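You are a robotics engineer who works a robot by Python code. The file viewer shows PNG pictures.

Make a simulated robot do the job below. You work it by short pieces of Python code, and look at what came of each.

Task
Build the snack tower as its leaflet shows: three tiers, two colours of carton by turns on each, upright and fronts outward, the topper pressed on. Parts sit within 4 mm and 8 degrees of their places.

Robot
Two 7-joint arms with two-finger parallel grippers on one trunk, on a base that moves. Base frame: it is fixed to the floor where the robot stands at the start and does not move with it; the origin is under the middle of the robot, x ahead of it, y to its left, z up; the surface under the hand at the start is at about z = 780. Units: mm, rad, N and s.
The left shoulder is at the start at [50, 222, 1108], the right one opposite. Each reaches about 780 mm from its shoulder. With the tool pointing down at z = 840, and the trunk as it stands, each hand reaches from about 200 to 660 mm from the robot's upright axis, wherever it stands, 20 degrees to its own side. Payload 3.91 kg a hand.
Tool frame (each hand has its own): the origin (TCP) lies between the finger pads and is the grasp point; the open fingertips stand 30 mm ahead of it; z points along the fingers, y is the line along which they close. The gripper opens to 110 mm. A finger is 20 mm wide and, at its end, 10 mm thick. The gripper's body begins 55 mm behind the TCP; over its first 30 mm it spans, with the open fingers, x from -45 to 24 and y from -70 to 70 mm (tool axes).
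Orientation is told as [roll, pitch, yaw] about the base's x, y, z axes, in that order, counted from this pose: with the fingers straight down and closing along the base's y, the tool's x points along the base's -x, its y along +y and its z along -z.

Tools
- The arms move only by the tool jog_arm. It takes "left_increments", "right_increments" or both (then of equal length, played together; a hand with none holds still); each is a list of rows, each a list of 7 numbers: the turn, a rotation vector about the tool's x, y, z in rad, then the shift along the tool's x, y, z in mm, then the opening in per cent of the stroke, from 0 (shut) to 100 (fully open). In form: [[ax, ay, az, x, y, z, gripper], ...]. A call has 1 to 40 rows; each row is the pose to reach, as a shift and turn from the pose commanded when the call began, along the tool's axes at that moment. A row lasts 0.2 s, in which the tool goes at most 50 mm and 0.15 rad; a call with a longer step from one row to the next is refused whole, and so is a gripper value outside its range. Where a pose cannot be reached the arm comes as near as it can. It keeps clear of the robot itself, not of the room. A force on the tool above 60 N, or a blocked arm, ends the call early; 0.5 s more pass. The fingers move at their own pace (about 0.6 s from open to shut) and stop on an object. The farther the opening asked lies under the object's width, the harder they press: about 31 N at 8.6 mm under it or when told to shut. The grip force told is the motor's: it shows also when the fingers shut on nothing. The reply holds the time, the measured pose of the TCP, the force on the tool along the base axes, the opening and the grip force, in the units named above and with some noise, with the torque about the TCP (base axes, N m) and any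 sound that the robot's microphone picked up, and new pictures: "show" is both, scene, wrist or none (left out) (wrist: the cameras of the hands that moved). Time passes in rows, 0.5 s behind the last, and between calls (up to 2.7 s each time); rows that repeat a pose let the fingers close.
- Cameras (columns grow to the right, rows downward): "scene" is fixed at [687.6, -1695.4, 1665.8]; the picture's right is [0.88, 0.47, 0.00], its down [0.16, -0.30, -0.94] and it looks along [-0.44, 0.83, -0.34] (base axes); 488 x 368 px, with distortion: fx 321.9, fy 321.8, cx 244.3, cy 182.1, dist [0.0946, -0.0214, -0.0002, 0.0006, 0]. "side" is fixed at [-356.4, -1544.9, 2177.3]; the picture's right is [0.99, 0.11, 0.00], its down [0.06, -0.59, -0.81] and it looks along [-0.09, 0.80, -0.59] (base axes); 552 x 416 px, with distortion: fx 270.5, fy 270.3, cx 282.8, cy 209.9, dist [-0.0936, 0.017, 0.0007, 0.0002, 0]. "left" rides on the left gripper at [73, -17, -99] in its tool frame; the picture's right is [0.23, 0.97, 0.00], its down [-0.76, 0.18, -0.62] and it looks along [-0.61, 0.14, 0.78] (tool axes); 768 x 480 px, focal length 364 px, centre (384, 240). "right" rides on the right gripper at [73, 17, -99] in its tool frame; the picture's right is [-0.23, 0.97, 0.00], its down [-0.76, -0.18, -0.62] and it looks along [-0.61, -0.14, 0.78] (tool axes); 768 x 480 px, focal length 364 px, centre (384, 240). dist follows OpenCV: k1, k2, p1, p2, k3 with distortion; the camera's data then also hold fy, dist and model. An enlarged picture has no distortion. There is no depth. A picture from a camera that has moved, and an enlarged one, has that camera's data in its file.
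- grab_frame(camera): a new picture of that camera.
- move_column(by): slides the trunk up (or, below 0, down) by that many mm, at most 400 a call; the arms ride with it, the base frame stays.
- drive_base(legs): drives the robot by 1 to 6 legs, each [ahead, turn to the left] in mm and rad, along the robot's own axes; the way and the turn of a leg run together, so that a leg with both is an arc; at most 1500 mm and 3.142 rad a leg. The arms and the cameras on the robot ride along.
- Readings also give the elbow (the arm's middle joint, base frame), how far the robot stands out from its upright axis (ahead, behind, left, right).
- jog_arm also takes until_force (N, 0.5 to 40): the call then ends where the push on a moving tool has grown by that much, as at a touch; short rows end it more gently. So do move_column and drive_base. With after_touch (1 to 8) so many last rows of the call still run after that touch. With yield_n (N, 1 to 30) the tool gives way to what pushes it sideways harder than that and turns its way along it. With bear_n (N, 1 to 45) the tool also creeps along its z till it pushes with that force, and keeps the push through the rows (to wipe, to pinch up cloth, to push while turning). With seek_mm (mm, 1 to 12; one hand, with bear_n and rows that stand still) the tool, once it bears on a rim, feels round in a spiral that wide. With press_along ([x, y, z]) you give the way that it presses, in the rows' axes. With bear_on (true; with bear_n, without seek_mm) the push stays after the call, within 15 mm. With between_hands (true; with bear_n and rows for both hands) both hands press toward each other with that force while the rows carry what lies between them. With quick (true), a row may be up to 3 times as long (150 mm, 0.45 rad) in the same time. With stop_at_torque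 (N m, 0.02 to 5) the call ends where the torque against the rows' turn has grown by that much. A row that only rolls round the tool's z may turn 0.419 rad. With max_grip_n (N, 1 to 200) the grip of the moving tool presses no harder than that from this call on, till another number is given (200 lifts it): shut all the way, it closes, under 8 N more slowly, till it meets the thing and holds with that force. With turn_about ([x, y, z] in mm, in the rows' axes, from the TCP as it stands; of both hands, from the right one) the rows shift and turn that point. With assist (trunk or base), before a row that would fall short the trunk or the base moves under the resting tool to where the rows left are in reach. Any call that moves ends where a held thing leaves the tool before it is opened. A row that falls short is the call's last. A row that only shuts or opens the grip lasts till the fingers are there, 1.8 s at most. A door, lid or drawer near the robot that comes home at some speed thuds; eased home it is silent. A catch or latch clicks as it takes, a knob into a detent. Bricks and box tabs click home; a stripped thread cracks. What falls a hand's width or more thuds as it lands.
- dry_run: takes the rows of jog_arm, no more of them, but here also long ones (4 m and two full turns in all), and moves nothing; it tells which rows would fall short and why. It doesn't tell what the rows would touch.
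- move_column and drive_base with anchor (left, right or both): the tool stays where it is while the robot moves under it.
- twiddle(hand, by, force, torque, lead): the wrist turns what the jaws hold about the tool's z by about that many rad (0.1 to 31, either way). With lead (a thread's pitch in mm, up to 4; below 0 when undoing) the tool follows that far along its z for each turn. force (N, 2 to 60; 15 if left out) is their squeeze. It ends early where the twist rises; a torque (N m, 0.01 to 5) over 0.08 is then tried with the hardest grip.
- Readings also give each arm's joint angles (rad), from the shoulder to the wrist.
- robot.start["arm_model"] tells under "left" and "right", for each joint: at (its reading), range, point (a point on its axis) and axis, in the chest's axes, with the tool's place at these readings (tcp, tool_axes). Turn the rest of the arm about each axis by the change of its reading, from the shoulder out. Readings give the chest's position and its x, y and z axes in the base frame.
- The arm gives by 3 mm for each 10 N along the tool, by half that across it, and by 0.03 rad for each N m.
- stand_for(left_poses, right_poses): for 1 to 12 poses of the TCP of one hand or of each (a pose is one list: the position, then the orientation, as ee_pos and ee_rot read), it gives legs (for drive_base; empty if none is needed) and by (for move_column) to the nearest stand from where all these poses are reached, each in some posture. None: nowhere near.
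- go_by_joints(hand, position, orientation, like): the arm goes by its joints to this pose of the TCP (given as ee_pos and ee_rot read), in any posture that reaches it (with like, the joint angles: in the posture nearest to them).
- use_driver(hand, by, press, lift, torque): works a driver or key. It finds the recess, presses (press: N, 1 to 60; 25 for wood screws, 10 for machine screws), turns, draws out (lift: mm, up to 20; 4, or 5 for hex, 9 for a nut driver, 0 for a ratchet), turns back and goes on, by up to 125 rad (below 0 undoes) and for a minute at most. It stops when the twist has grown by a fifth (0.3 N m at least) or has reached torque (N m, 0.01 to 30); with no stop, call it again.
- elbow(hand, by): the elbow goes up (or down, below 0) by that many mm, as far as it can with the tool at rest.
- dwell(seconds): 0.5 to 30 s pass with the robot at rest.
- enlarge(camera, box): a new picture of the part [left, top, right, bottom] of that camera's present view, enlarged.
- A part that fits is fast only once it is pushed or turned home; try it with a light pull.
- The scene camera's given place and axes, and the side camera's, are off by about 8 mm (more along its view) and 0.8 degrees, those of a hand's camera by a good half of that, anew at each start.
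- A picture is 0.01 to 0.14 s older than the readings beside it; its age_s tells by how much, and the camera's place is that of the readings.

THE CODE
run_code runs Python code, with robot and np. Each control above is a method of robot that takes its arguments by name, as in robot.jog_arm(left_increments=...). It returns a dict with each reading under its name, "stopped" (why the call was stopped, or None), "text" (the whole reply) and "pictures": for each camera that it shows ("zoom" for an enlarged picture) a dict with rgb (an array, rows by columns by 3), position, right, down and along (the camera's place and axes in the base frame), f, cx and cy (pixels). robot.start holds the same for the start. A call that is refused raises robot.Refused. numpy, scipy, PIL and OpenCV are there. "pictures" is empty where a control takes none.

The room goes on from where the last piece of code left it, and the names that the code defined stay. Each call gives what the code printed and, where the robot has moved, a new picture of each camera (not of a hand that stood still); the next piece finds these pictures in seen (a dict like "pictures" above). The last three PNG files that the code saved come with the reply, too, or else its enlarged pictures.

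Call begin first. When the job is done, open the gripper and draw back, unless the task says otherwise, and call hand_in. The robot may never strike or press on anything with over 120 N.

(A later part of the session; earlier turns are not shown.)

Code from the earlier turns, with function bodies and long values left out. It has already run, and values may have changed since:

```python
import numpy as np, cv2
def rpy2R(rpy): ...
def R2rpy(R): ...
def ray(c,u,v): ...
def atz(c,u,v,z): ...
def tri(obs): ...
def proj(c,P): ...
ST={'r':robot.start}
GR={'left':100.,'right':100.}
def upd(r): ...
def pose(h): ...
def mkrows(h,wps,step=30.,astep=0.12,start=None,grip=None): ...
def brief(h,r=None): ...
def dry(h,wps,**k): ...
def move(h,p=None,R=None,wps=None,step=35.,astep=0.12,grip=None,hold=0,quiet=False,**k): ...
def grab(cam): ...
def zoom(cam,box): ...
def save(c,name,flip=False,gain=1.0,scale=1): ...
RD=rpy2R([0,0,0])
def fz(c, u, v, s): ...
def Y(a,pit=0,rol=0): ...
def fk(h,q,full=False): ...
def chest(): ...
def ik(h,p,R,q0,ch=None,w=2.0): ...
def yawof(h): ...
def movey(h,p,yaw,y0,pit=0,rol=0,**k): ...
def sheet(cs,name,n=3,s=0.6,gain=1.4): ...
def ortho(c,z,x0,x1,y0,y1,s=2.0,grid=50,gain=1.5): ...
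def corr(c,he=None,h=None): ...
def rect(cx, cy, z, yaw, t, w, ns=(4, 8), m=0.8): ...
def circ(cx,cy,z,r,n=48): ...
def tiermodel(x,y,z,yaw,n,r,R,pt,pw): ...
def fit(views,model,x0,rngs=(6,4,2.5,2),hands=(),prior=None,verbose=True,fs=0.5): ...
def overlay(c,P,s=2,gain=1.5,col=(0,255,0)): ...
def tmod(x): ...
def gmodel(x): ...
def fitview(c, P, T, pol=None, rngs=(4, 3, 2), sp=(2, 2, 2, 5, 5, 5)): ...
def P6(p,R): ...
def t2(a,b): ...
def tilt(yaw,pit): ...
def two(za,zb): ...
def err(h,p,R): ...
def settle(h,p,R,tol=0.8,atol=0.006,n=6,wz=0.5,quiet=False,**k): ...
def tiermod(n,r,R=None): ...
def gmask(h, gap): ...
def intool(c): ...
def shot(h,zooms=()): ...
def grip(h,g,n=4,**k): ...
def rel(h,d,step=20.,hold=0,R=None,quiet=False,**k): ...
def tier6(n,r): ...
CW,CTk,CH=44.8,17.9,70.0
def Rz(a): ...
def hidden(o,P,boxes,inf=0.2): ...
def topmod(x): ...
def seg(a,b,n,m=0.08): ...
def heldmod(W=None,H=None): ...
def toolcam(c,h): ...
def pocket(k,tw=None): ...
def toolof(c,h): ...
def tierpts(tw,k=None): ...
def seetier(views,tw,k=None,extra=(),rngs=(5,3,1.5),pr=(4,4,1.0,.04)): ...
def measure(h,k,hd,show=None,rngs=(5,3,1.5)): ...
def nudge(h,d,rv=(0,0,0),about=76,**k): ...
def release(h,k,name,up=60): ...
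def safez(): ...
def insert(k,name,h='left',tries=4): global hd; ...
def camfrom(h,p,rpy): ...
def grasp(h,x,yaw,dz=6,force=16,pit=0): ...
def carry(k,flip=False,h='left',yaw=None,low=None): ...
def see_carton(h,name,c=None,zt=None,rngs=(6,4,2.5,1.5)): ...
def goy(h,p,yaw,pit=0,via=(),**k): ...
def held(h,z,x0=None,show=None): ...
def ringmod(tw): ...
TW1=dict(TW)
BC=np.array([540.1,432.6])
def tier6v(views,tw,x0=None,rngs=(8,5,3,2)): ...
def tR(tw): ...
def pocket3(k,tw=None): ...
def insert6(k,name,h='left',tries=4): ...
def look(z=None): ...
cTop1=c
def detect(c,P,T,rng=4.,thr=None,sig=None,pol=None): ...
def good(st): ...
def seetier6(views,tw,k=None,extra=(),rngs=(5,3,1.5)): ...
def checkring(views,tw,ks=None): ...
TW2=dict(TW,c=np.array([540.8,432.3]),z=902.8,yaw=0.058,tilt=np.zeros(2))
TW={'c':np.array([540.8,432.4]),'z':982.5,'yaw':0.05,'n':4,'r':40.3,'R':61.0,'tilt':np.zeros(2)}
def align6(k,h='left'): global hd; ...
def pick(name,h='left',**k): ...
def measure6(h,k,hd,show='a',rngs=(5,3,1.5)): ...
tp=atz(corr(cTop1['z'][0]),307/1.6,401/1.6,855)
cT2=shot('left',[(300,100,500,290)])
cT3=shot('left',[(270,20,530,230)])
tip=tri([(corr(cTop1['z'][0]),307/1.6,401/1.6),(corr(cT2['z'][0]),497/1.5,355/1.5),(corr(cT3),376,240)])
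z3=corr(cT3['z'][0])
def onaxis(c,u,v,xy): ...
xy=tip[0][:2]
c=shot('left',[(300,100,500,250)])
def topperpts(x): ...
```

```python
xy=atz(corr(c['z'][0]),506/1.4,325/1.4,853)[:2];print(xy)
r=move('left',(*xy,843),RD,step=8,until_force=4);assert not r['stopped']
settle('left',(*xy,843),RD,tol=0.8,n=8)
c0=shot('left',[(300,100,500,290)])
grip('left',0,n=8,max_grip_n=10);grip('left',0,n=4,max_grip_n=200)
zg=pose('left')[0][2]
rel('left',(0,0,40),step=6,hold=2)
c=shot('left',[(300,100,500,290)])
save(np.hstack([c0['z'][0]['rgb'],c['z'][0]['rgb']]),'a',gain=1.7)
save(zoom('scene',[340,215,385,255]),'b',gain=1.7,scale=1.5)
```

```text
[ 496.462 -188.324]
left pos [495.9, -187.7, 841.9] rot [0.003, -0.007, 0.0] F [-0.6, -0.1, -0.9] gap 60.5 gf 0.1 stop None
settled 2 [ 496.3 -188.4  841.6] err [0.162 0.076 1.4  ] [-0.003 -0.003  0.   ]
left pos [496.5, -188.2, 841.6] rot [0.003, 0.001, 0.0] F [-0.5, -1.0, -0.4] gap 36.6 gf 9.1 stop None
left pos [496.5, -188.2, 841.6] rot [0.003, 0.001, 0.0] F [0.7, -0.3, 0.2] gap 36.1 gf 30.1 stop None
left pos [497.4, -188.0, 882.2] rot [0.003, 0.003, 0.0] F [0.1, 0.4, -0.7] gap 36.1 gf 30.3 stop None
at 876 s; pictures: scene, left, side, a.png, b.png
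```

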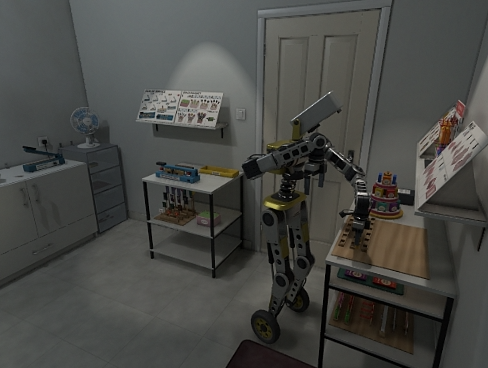

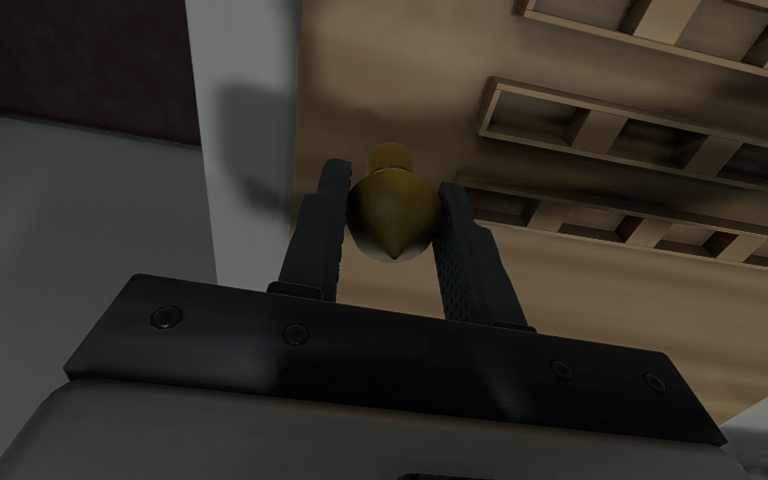

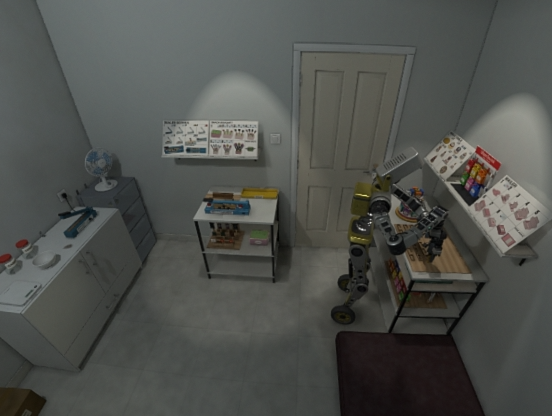

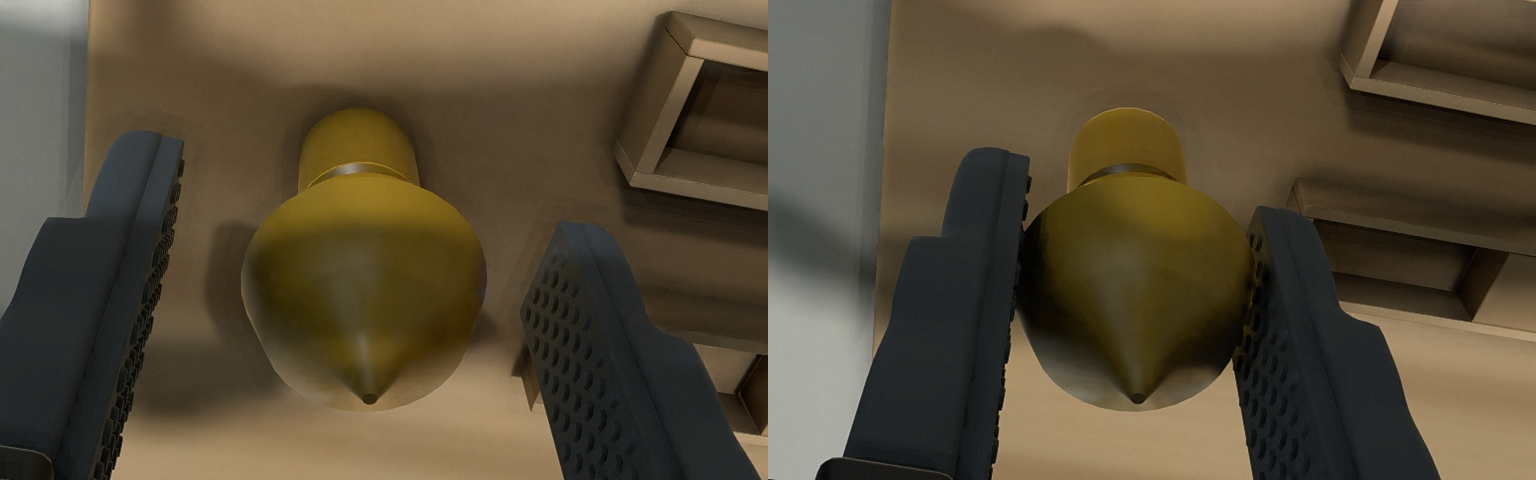

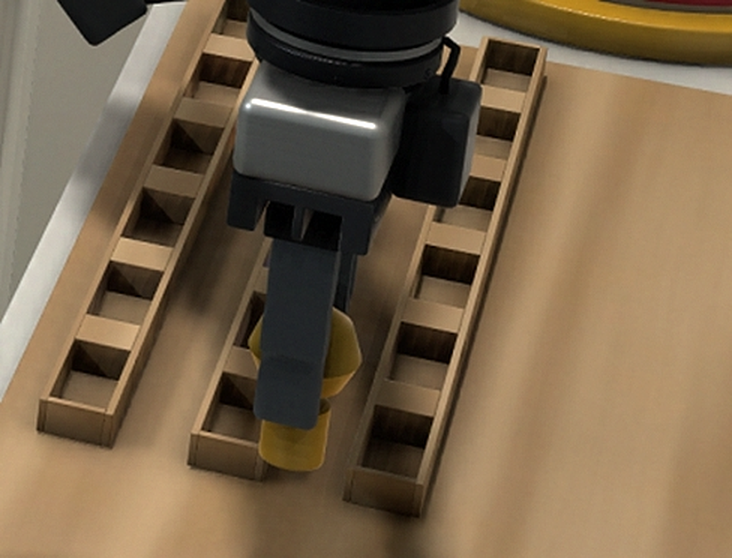

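```python
def arc(cx,cy,z,r,a0,a1,n):
    a=np.linspace(a0,a1,n)
    return np.stack([cx+r*np.cos(a),cy+r*np.sin(a),np.full(n,z)],1),np.stack([-np.sin(a),np.cos(a),0*a],1)
def socket(z,show=None):
    tc=toolcam(z,'left');m=lambda x:arc(x[0],x[1],56.6,x[2],-0.3-1.25,-0.3+1.25,30)
    x=fit([tc],m,[0,0,11.],rngs=(5,3,1.5),prior=np.array([3,3,.3]))
    if show: save(overlay(tc,m(x)[0],s=1.4,gain=1.7),show)
    return x
sk=socket(c['z'][0]);print(sk)
PC=np.array([541.3,432.0])
move('left',(497,-150,960),RD,quiet=True)
goy('left',(*PC,1140),0.05,via=[(500,250,1140)],step=30);print(ST['r']['left_joint angles'],ST['r']['left_elbow'])
settle('left',(*PC,1126),Y(0.05),tol=1.5)
c=shot('left',[(320,90,470,200)]);sk=socket(c['z'][0],show='b');print(sk)
save(overlay(c['z'][0],np.vstack([circ(*PC,1037.5,14.7,48)[0],circ(*PC,1037.5,6,24)[0],circ(*PC,1056.5,3.5,16)[0]]),s=1.4,gain=1.7),'a')
```

```text
n,med res [(30, 0.09)]
[-0.136 -0.26  10.739]
left pos [539.0, 436.1, 1135.0] rot [-0.003, 0.003, 0.05] F [-0.4, 0.6, 0.1] gap 36.1 gf 30.6 stop None
[1.351, 1.478, -1.028, 1.538, 1.543, -1.897, 0.305] [270.6, 486.4, 1234.0]
settled 3 [ 542.   431.1 1127.4] err [-0.7  0.9 -1.4] [ 0.004 -0.002  0.001]
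n,med res [(30, 0.09)]
[-0.544 -0.168 11.053]
at 884 s; pictures: scene, left, side, b.png, a.png
```

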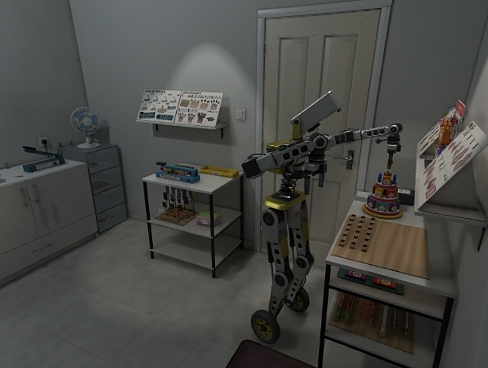

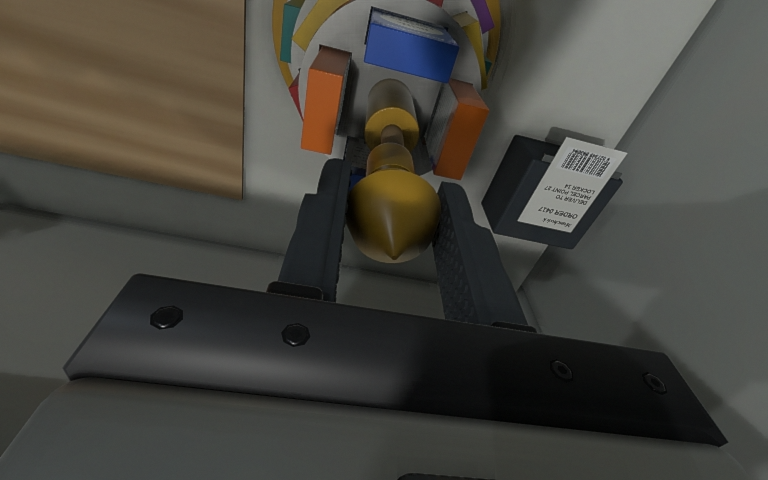

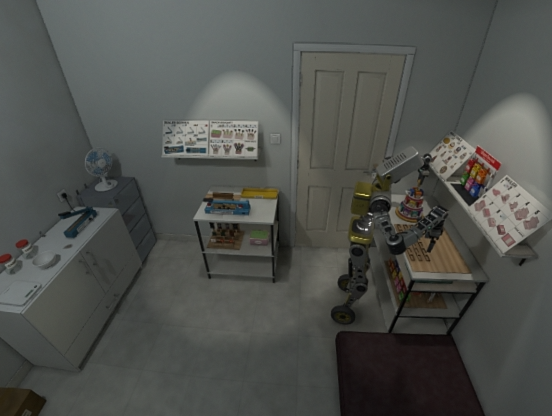

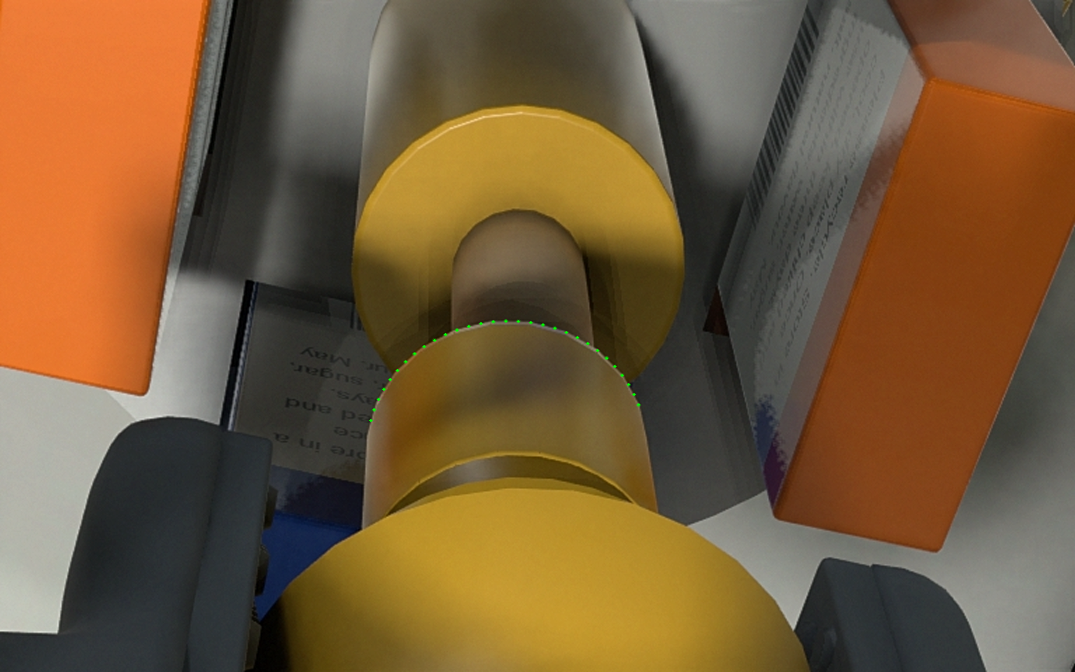

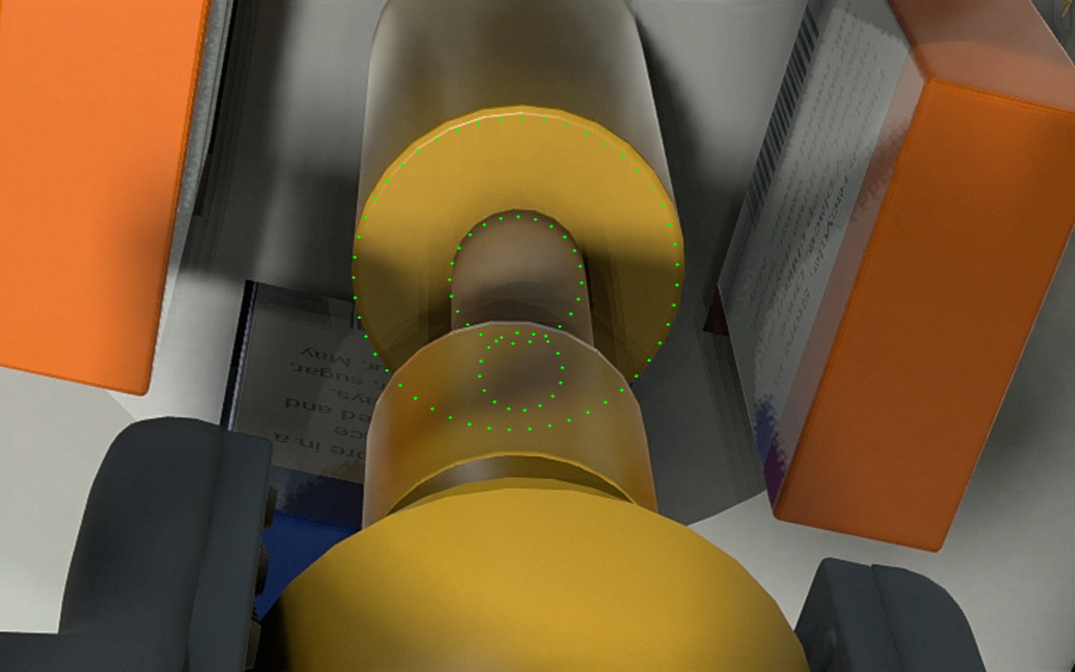

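```python
def pegoff():
    c=shot('left',[(320,90,470,200)]);z=c['z'][0];z['mask']=np.zeros((480,768),bool)
    p,R=toolof(c,'left');B=p+R@[-0.35,-0.2,56.6];a=np.pi+0.05+0.3
    def m(x):
        A=arc(x[0],x[1],1037.8,x[2],a-1.5,a+1.5,30);Bb=arc(x[0],x[1],1037.8,x[3],a-1.1,a+1.1,12)
        return np.vstack([A[0],Bb[0]]),np.vstack([A[1],Bb[1]])
    x=fit([z],m,[*PC,14.9,6.1],rngs=(5,3,1.5),prior=np.array([3,3,.2,.2]),verbose=False)
    save(overlay(z,m(x)[0],s=1.4,gain=1.7),'a');print('peg',x,'socket',B,'off',x[:2]-B[:2]);return x[:2]-B[:2],B[2]
d,bz=pegoff()
for i in range(8):
    nudge('left',np.r_[d*0.7,(1061-bz)*(1 if abs(bz-1061)>3 else 0.5)],err('left',(0,0,0),Y(0.05))[1]*0.6,about=56)
    d,bz=pegoff()
    if np.linalg.norm(d)<0.6: break
r=rel('left',(0,0,-(bz-1037.5)-2),step=1.2,until_force=5)
print('socket bottom',pose('left')[0][2]-56.6,[l for l in r['text'].split('\n')[-4:]])
c=shot('left',[(300,100,500,290)]);save(c['z'][0],'a',gain=1.7,scale=1.3)
save(zoom('scene',[368,155,408,200]),'b',gain=1.7,scale=1.8)
```

```text
peg [540.372 431.928  15.057   5.972] socket [ 541.697  430.615 1070.722] off [-1.326  1.313]
peg [539.994 432.094  15.047   5.975] socket [ 540.699  430.542 1060.406] off [-0.705  1.552]
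peg [541.25  432.323  15.057   5.981] socket [ 541.092  432.103 1060.959] off [0.159 0.22 ]
left pos [542.6, 430.9, 1092.7] rot [0.004, 0.003, 0.049] F [-0.5, 0.1, 0.3] gap 36.1 gf 30.3 stop stopped in row 22 (left hand): the force on the tool changed by as much as was asked; the commanded pose now lies on the row's line, as far along as the tool got
socket bottom 1036.1000000000001 ['chest axes: [[0.9784, -0.2065, 0.0001], [0.2065, 0.9784, 0.0001], [-0.0001, 0.0, 1.0]]', 'heard: snap', 'stops so far: 1', "stopped in row 22 (left hand): the force on the tool changed by as much as was asked; the commanded pose now lies on the row's line, as far along as the tool got"]
at 893 s; pictures: scene, left, side, a.png, b.png
```

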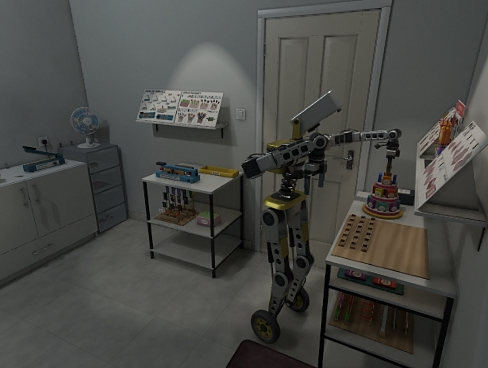

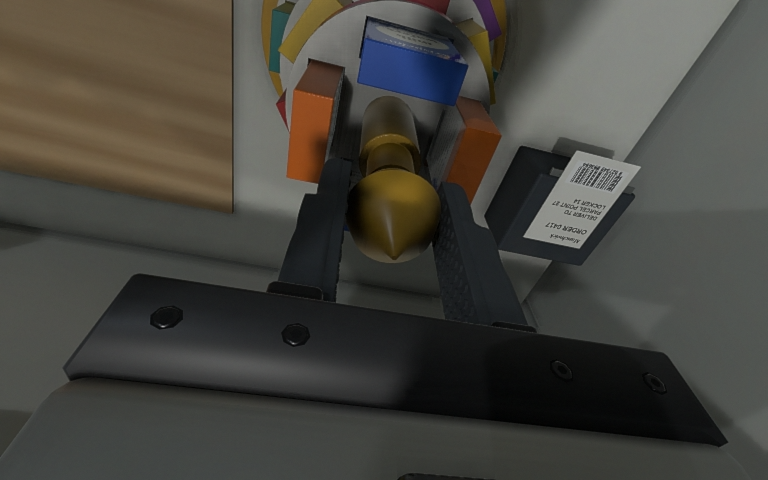

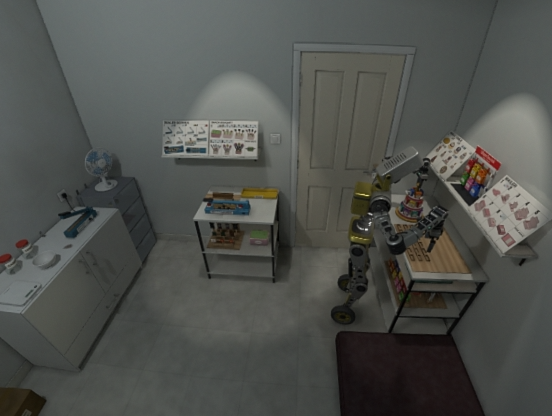

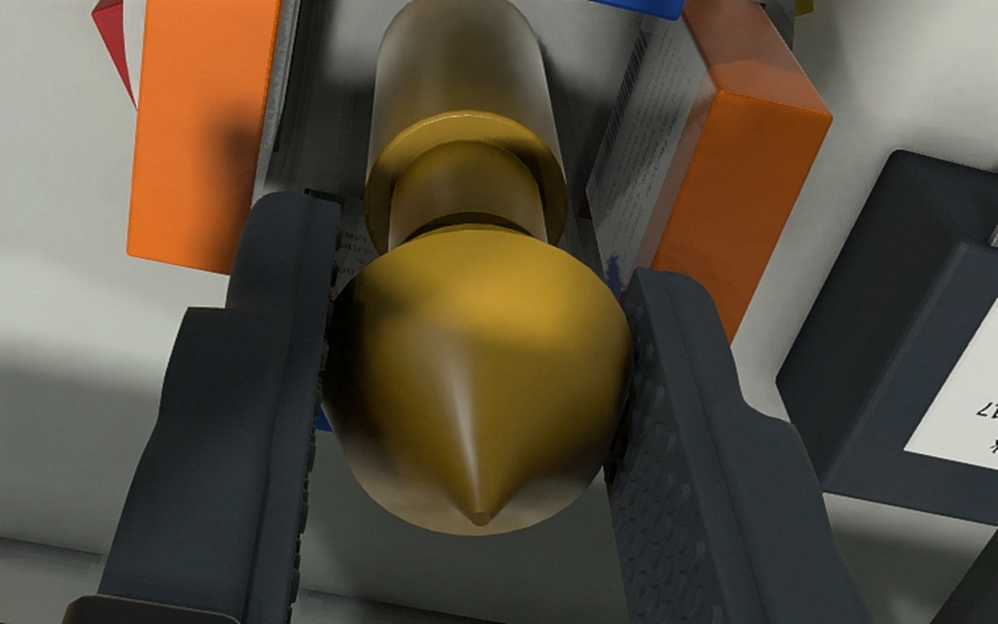

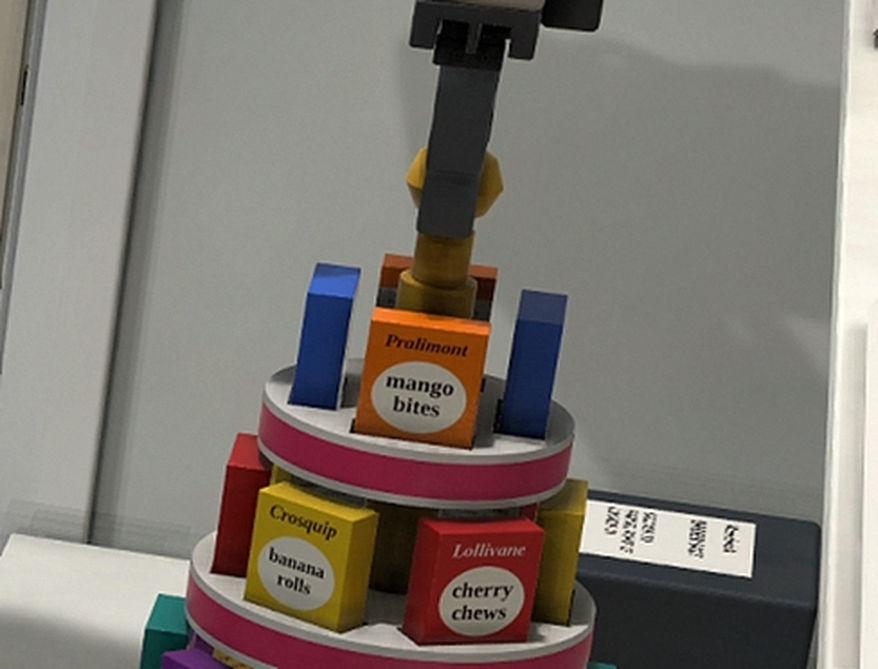

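```python
r=rel('left',(0,0,-7),step=1,until_force=15);print([l for l in r['text'].split('\n') if 'heard' in l])
r=upd(robot.dwell(seconds=1));brief('left')
a0=zoom('scene',[372,163,402,190]);z0=pose('left')[0][2]
rows=[[0,0,0,0,0,-k,0] for k in (1,2,3,4,5,5,5,5)]
r=upd(robot.jog_arm(left_increments=rows,until_force=4));brief('left');print([l for l in r['text'].split('\n') if 'heard' in l])
r=upd(robot.dwell(seconds=2));brief('left');print('rose',pose('left')[0][2]-z0)
a1=zoom('scene',[372,163,402,190]);c2=shot('left',[(300,100,500,290)])
save(np.hstack([a0['rgb'],a1['rgb']]),'a',gain=1.7,scale=1.5)
save(np.hstack([c['z'][0]['rgb'],c2['z'][0]['rgb']]),'b',gain=1.7)
```

```text
left pos [539.9, 431.7, 1093.6] rot [0.0, -0.003, 0.051] F [-0.1, 0.4, 14.6] gap 36.1 gf 30.5 stop None
[]
left pos [540.0, 431.5, 1093.6] rot [0.002, -0.004, 0.051] F [0.9, 0.2, 13.3] gap 36.1 gf 30.7 stop None
left pos [540.3, 431.8, 1093.6] rot [0.0, -0.003, 0.049] F [-0.6, 0.9, 6.1] gap 36.1 gf 30.3 stop None
[]
left pos [540.3, 431.8, 1093.6] rot [0.0, -0.001, 0.049] F [-0.5, 0.3, 6.6] gap 36.1 gf 30.6 stop None
rose 0.0
at 900 s; pictures: scene, side, a.png, b.png
```

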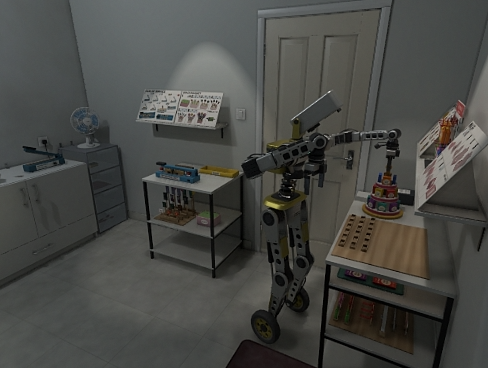

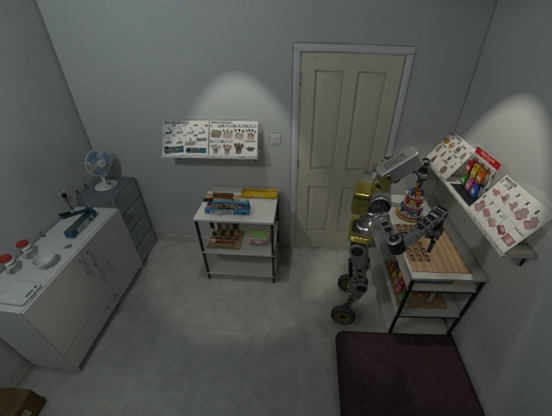

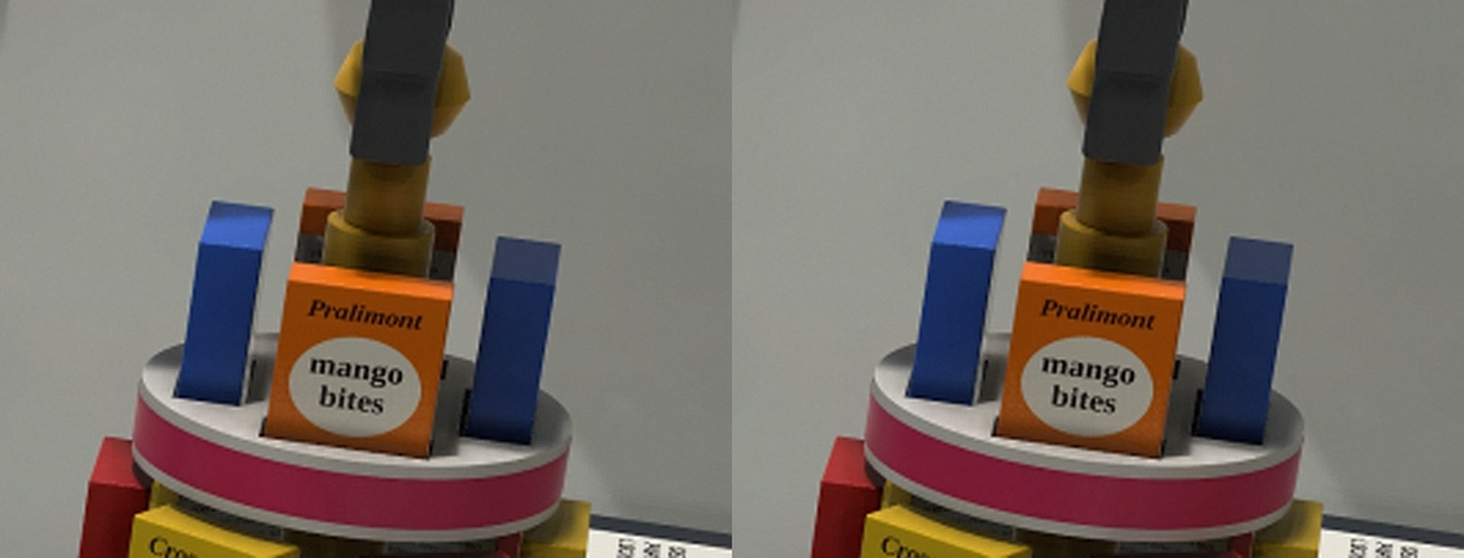

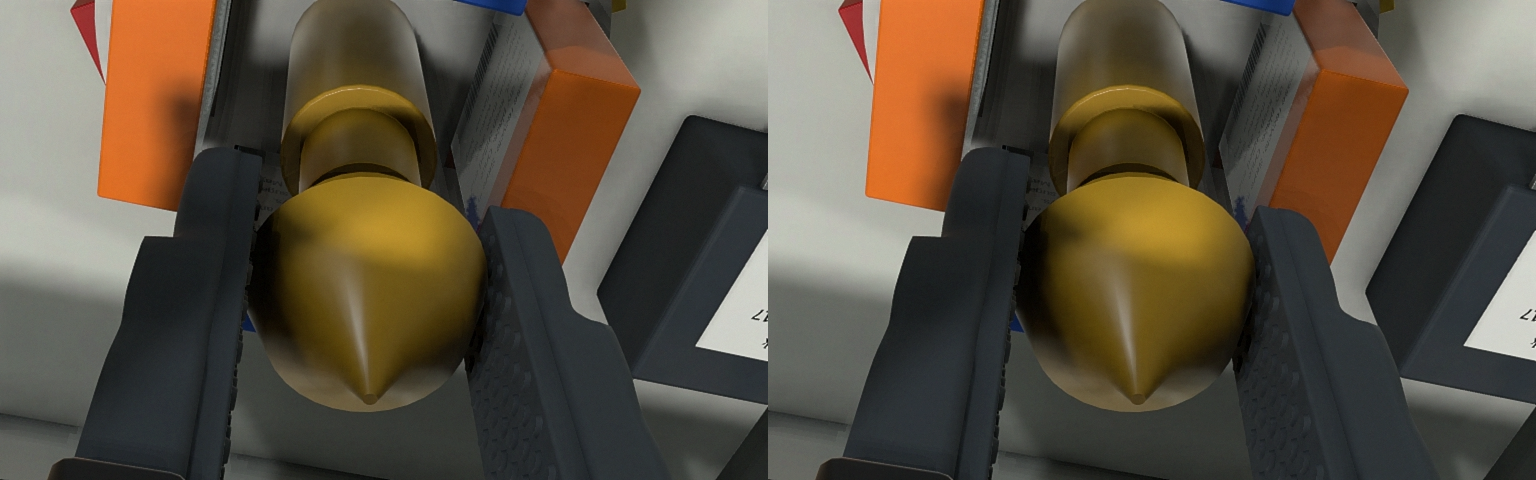

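```python
for i in range(4):
    r=upd(robot.jog_arm(left_increments=[[0,0,0,0,0,-k,0] for k in (1,2,2.5,2.5)]));brief('left');print([l for l in r['text'].split('\n') if 'heard' in l])
    if pose('left')[0][2]-z0>2.5 or r['left_contact_force'][2]<-4: break
r=upd(robot.dwell(seconds=2));brief('left');print('rose',pose('left')[0][2]-z0)
a1=zoom('scene',[372,163,402,190]);c2=shot('left',[(300,100,500,290)])
save(np.hstack([a0['rgb'],a1['rgb']]),'a',gain=1.7,scale=1.5)
save(np.hstack([c['z'][0]['rgb'],c2['z'][0]['rgb']]),'b',gain=1.7)
```

```text
left pos [540.8, 432.7, 1094.9] rot [-0.003, 0.005, 0.051] F [-0.1, -1.0, 0.5] gap 36.1 gf 30.8 stop None
[]
left pos [539.7, 433.2, 1095.4] rot [0.007, -0.003, 0.048] F [0.5, 0.3, -1.2] gap 36.1 gf 30.1 stop None
[]
left pos [540.3, 432.0, 1098.8] rot [0.005, -0.003, 0.048] F [0.2, -0.5, -1.8] gap 36.1 gf 30.5 stop None
[]
left pos [540.2, 432.0, 1098.8] rot [0.005, -0.001, 0.048] F [0.4, -0.9, -1.1] gap 36.1 gf 30.6 stop None
rose 5.2000000000000455
at 905 s; pictures: scene, left, side, a.png, b.png
```

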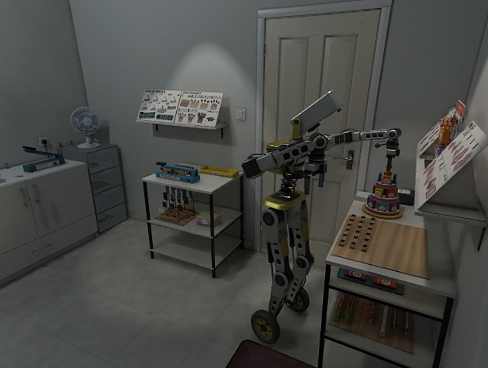

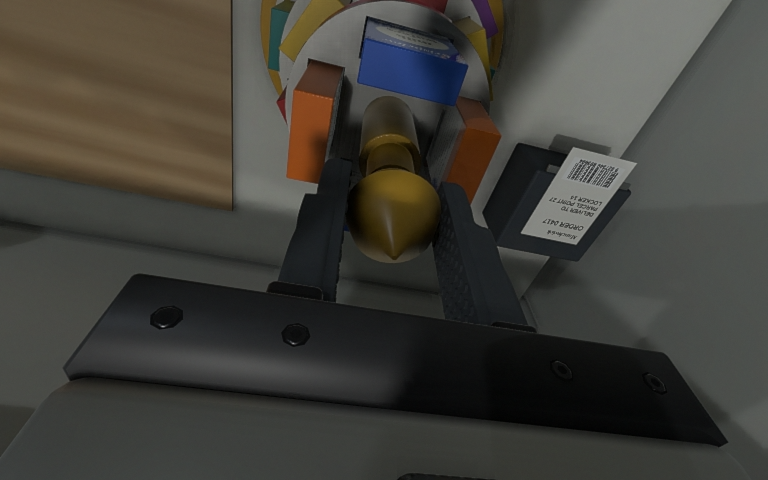

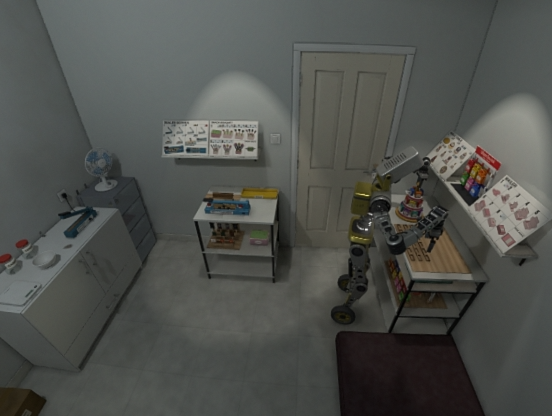

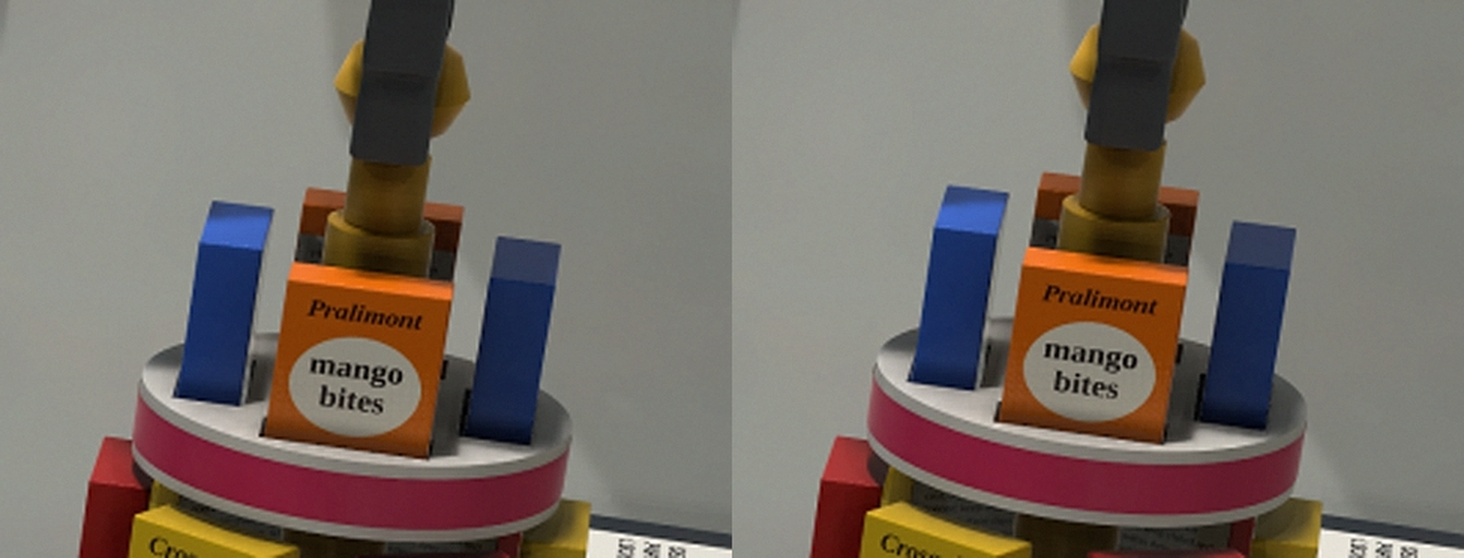

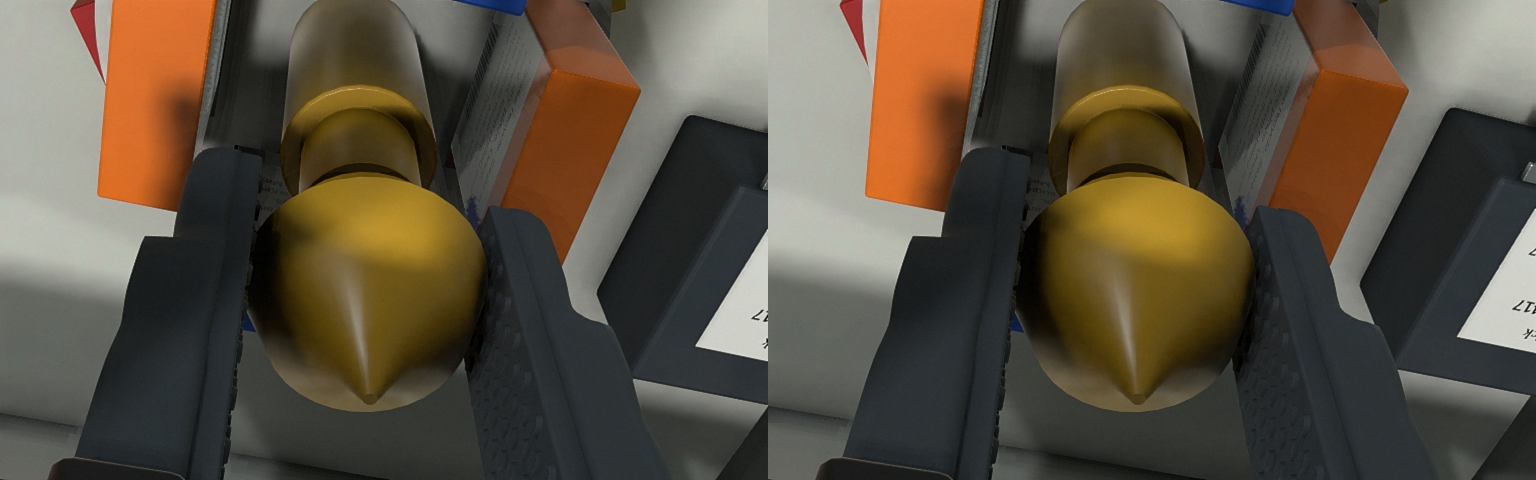

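```python
r=rel('left',(0,0,-10),step=1,until_force=6)
grip('left',55,n=5)
r=rel('left',(0,0,22),step=6,until_force=3)
move('left',(480,430,1135),RD,step=15);GR['left']=100
move('left',(470,430,1140),RD,hold=3)
a1=zoom('scene',[372,163,402,190])
cf=shot('left',[(230,60,530,300)]);save(cf['z'][0],'a',gain=1.7,scale=1.6)
save(np.hstack([a0['rgb'],a1['rgb']]),'b',gain=1.7,scale=1.5)
save(zoom('scene',[350,155,420,225]),'c',gain=1.7,scale=2.2)
```

```text
left pos [541.5, 431.7, 1094.9] rot [0.005, -0.003, 0.048] F [0.3, 0.0, 0.1] gap 36.1 gf 30.7 stop stopped in row 10 (left hand): the force on the tool changed by as much as was asked; the commanded pose now lies on the row's line, as far along as the tool got
left pos [541.5, 431.7, 1094.9] rot [0.005, -0.003, 0.048] F [0.3, 0.4, 0.5] gap 60.3 gf 0.0 stop None
left pos [543.3, 431.9, 1116.2] rot [0.005, -0.003, 0.048] F [-0.6, -0.6, -0.1] gap 60.3 gf 0.1 stop None
left pos [476.8, 429.4, 1136.3] rot [-0.002, -0.004, 0.003] F [0.1, -0.2, -0.4] gap 60.3 gf 0.1 stop None
left pos [472.8, 428.0, 1139.5] rot [0.001, 0.009, -0.004] F [-0.4, 0.2, -0.1] gap 109.6 gf 0.1 stop None
at 913 s; pictures: scene, left, side, a.png, b.png, c.png
```

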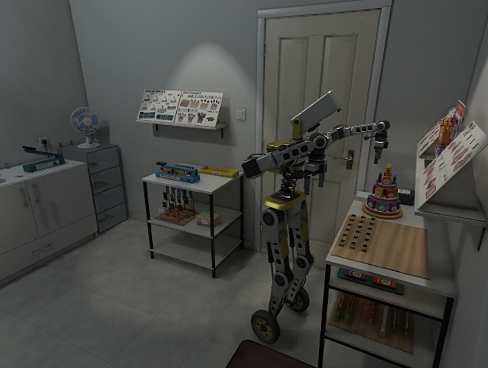

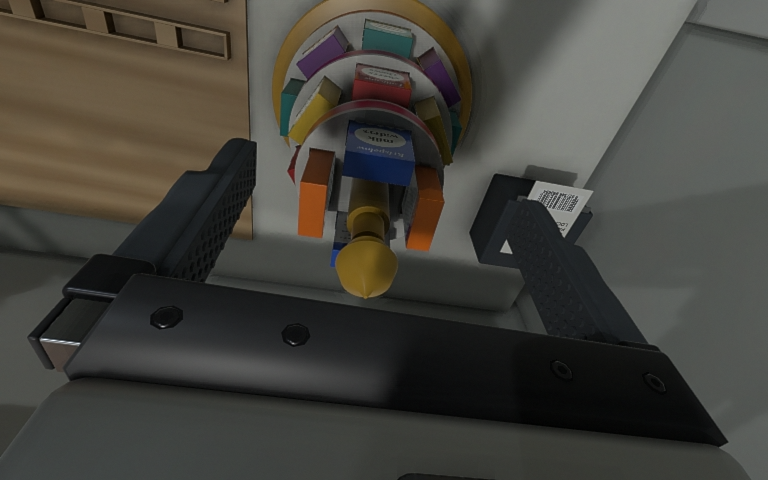

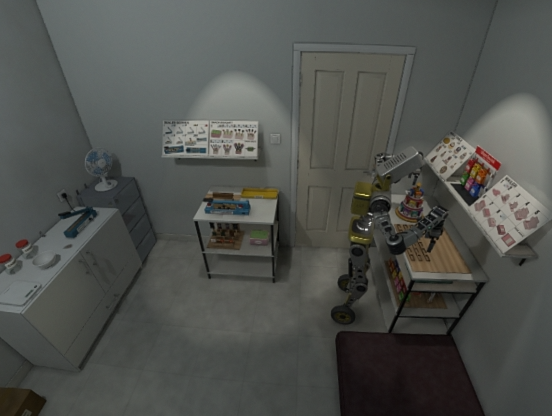

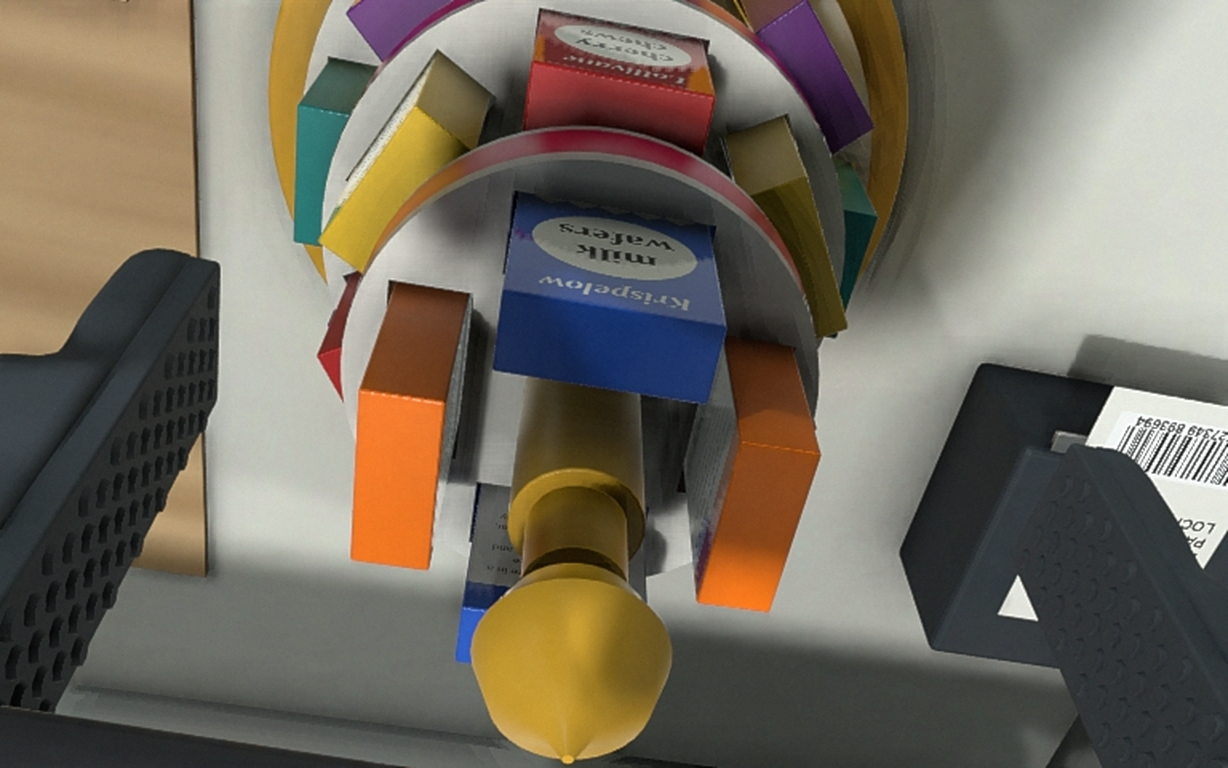

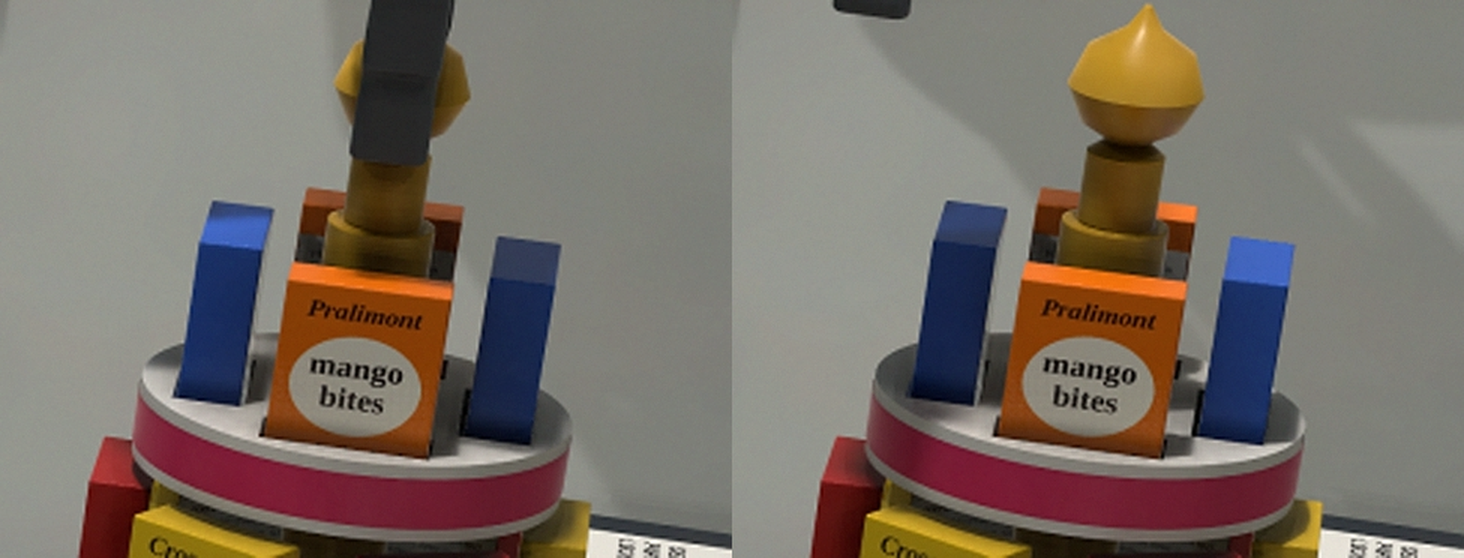

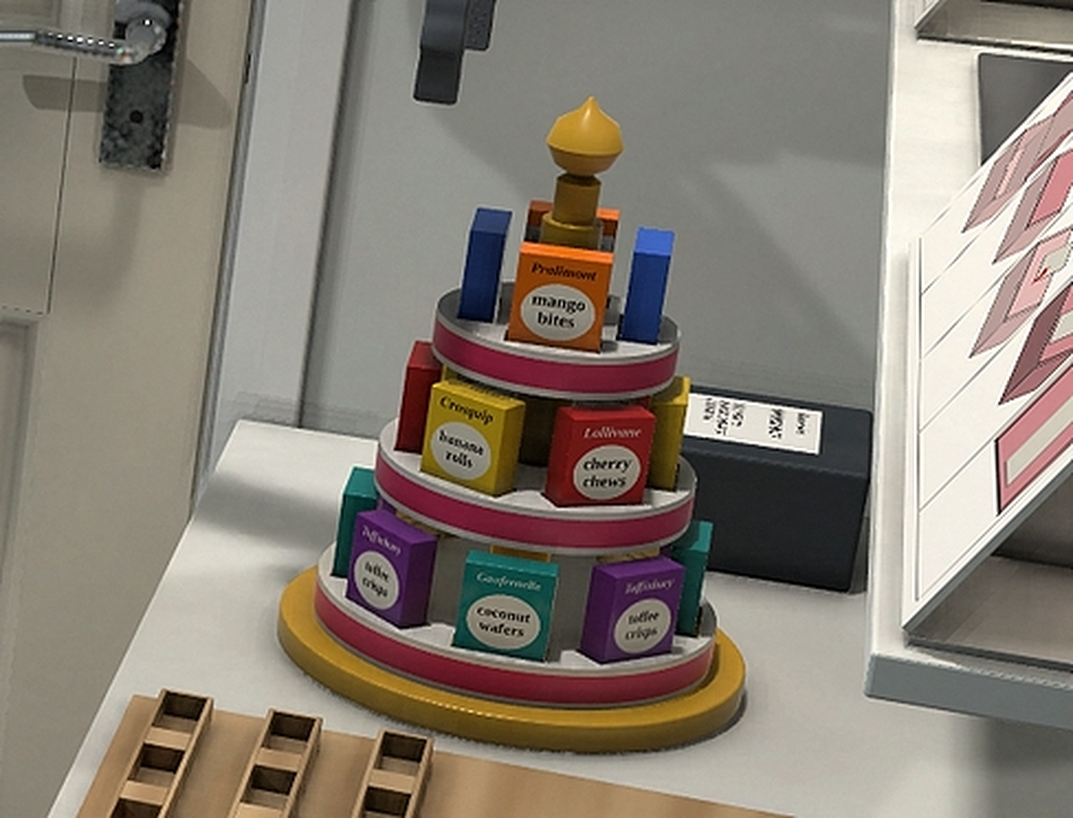

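```python
move('left',(400,440,1120),RD);move('left',(400,440,1070),RD,hold=2)
cA=shot('left',[(240,90,520,320)])
goy('left',(520,570,1075),-1.5,via=[(410,550,1090)],hold=2)
cB=shot('left',[(240,90,520,320)])
TW3=dict(TW,c=np.array([541.,432.2]),z=981.8,yaw=0.056,tilt=np.zeros(2))
TWs=[dict(TW1,c=np.array([540.4,432.5])),TW2,TW3]
def allboxes():
    B=[]
    for tw in TWs:
        for k in range(tw['n']):
            pk,a=pocket(k,tw);B.append((np.r_[pk,tw['z']+14.5],Rz(a),(CTk/2,CW/2,35)))
    return B
def vis_pts(c,P,skip=None):
    o=corr(c)['position'];hid=hidden(o,P,[b for i,b in enumerate(allboxes()) if i!=skip],inf=1.5)
    for cx,r,za,zb in [(t['c'],t['R'],t['z']-24,t['z']) for t in TWs]+[(BC,16,823,1060),(BC,20,1060,1106)]:
        for zz in np.linspace(za,zb,12):
            t=(zz-o[2])/(P[:,2]-o[2]);q=o[:2]+t[:,None]*(P[:,:2]-o[:2]);hid|=(zz>P[:,2]+2)&(np.linalg.norm(q-cx,axis=1)<r+1.5)
    return ~hid
for nm,cv in (('front',cA),('left',cB)):
    z=cv['z'][0];out=[]
    for cx,zz,R in [(BC,798.2,119.9)]+[(t['c'],t['z'],t['R']) for t in TWs]:
        P0,T0=circ(0,0,0,R,160);v=vis_pts(z,P0+np.r_[cx,zz])
        x=fit([z],lambda x:(P0[v]+np.r_[x,zz],T0[v]),cx,rngs=(3,2,1.2),prior=np.array([4,4]),verbose=False);out.append(x)
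    print(nm,'rim centres',np.array(out).round(1).tolist())
    i=0
    for j,tw in enumerate(TWs):
        for k in range(tw['n']):
            pk,a=pocket(k,tw);v=vis_pts(z,topmod([*pk,tw['z']+49.5,a])[0],skip=i);i+=1
            if v.sum()<26: continue
            x=fit([z],lambda x:tuple(q[v] for q in topmod([x[0],x[1],tw['z']+49.5,x[2]])),[*pk,a],rngs=(4,2.5,1.5),prior=np.array([4,4,.1]),verbose=False)
            print('  tier',j+1,'pocket',k,'off',(x[:2]-pk).round(1),'deg %.1f'%np.degrees(x[2]-a))
save(cA['z'][0],'a',flip=True,gain=1.7,scale=1.6);save(cB['z'][0],'b',flip=True,gain=1.7,scale=1.6)
```

```text
left pos [397.4, 441.6, 1119.9] rot [-0.002, -0.006, -0.003] F [0.9, -0.5, -0.1] gap 109.6 gf 0.0 stop None
left pos [399.7, 444.2, 1070.1] rot [0.004, 0.004, 0.004] F [0.2, -0.1, -0.1] gap 109.6 gf 0.0 stop None
left pos [519.5, 565.7, 1074.1] rot [0.0, -0.007, -1.502] F [0.7, -0.4, -0.3] gap 109.6 gf 0.1 stop None
front rim centres [[541.4, 433.1], [539.7, 432.3], [541.6, 432.6], [542.7, 432.9]]
  tier 1 pocket 3 off [1.1 1.7] deg 0.5
  tier 1 pocket 4 off [0.2 0.1] deg -0.5
  tier 1 pocket 5 off [-0.6  0.4] deg 1.8
  tier 2 pocket 3 off [ 0.5 -0.5] deg -0.3
  tier 3 pocket 1 off [0. 0.] deg 0.0
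  tier 3 pocket 2 off [0. 0.] deg 0.0
  tier 3 pocket 3 off [0. 0.] deg 0.0
left rim centres [[541.1, 431.9], [541.3, 432.0], [541.4, 432.6], [541.6, 432.5]]
  tier 1 pocket 2 off [ 0.2 -0.5] deg -0.1
  tier 1 pocket 3 off [1.1 0.8] deg 0.6
  tier 2 pocket 2 off [-0.5 -0.1] deg 1.5
  tier 3 pocket 0 off [0. 0.] deg 0.0
  tier 3 pocket 1 off [0. 0.] deg 0.0
  tier 3 pocket 2 off [0. 0.] deg 0.0
at 919 s; pictures: scene, left, side, a.png, b.png
```

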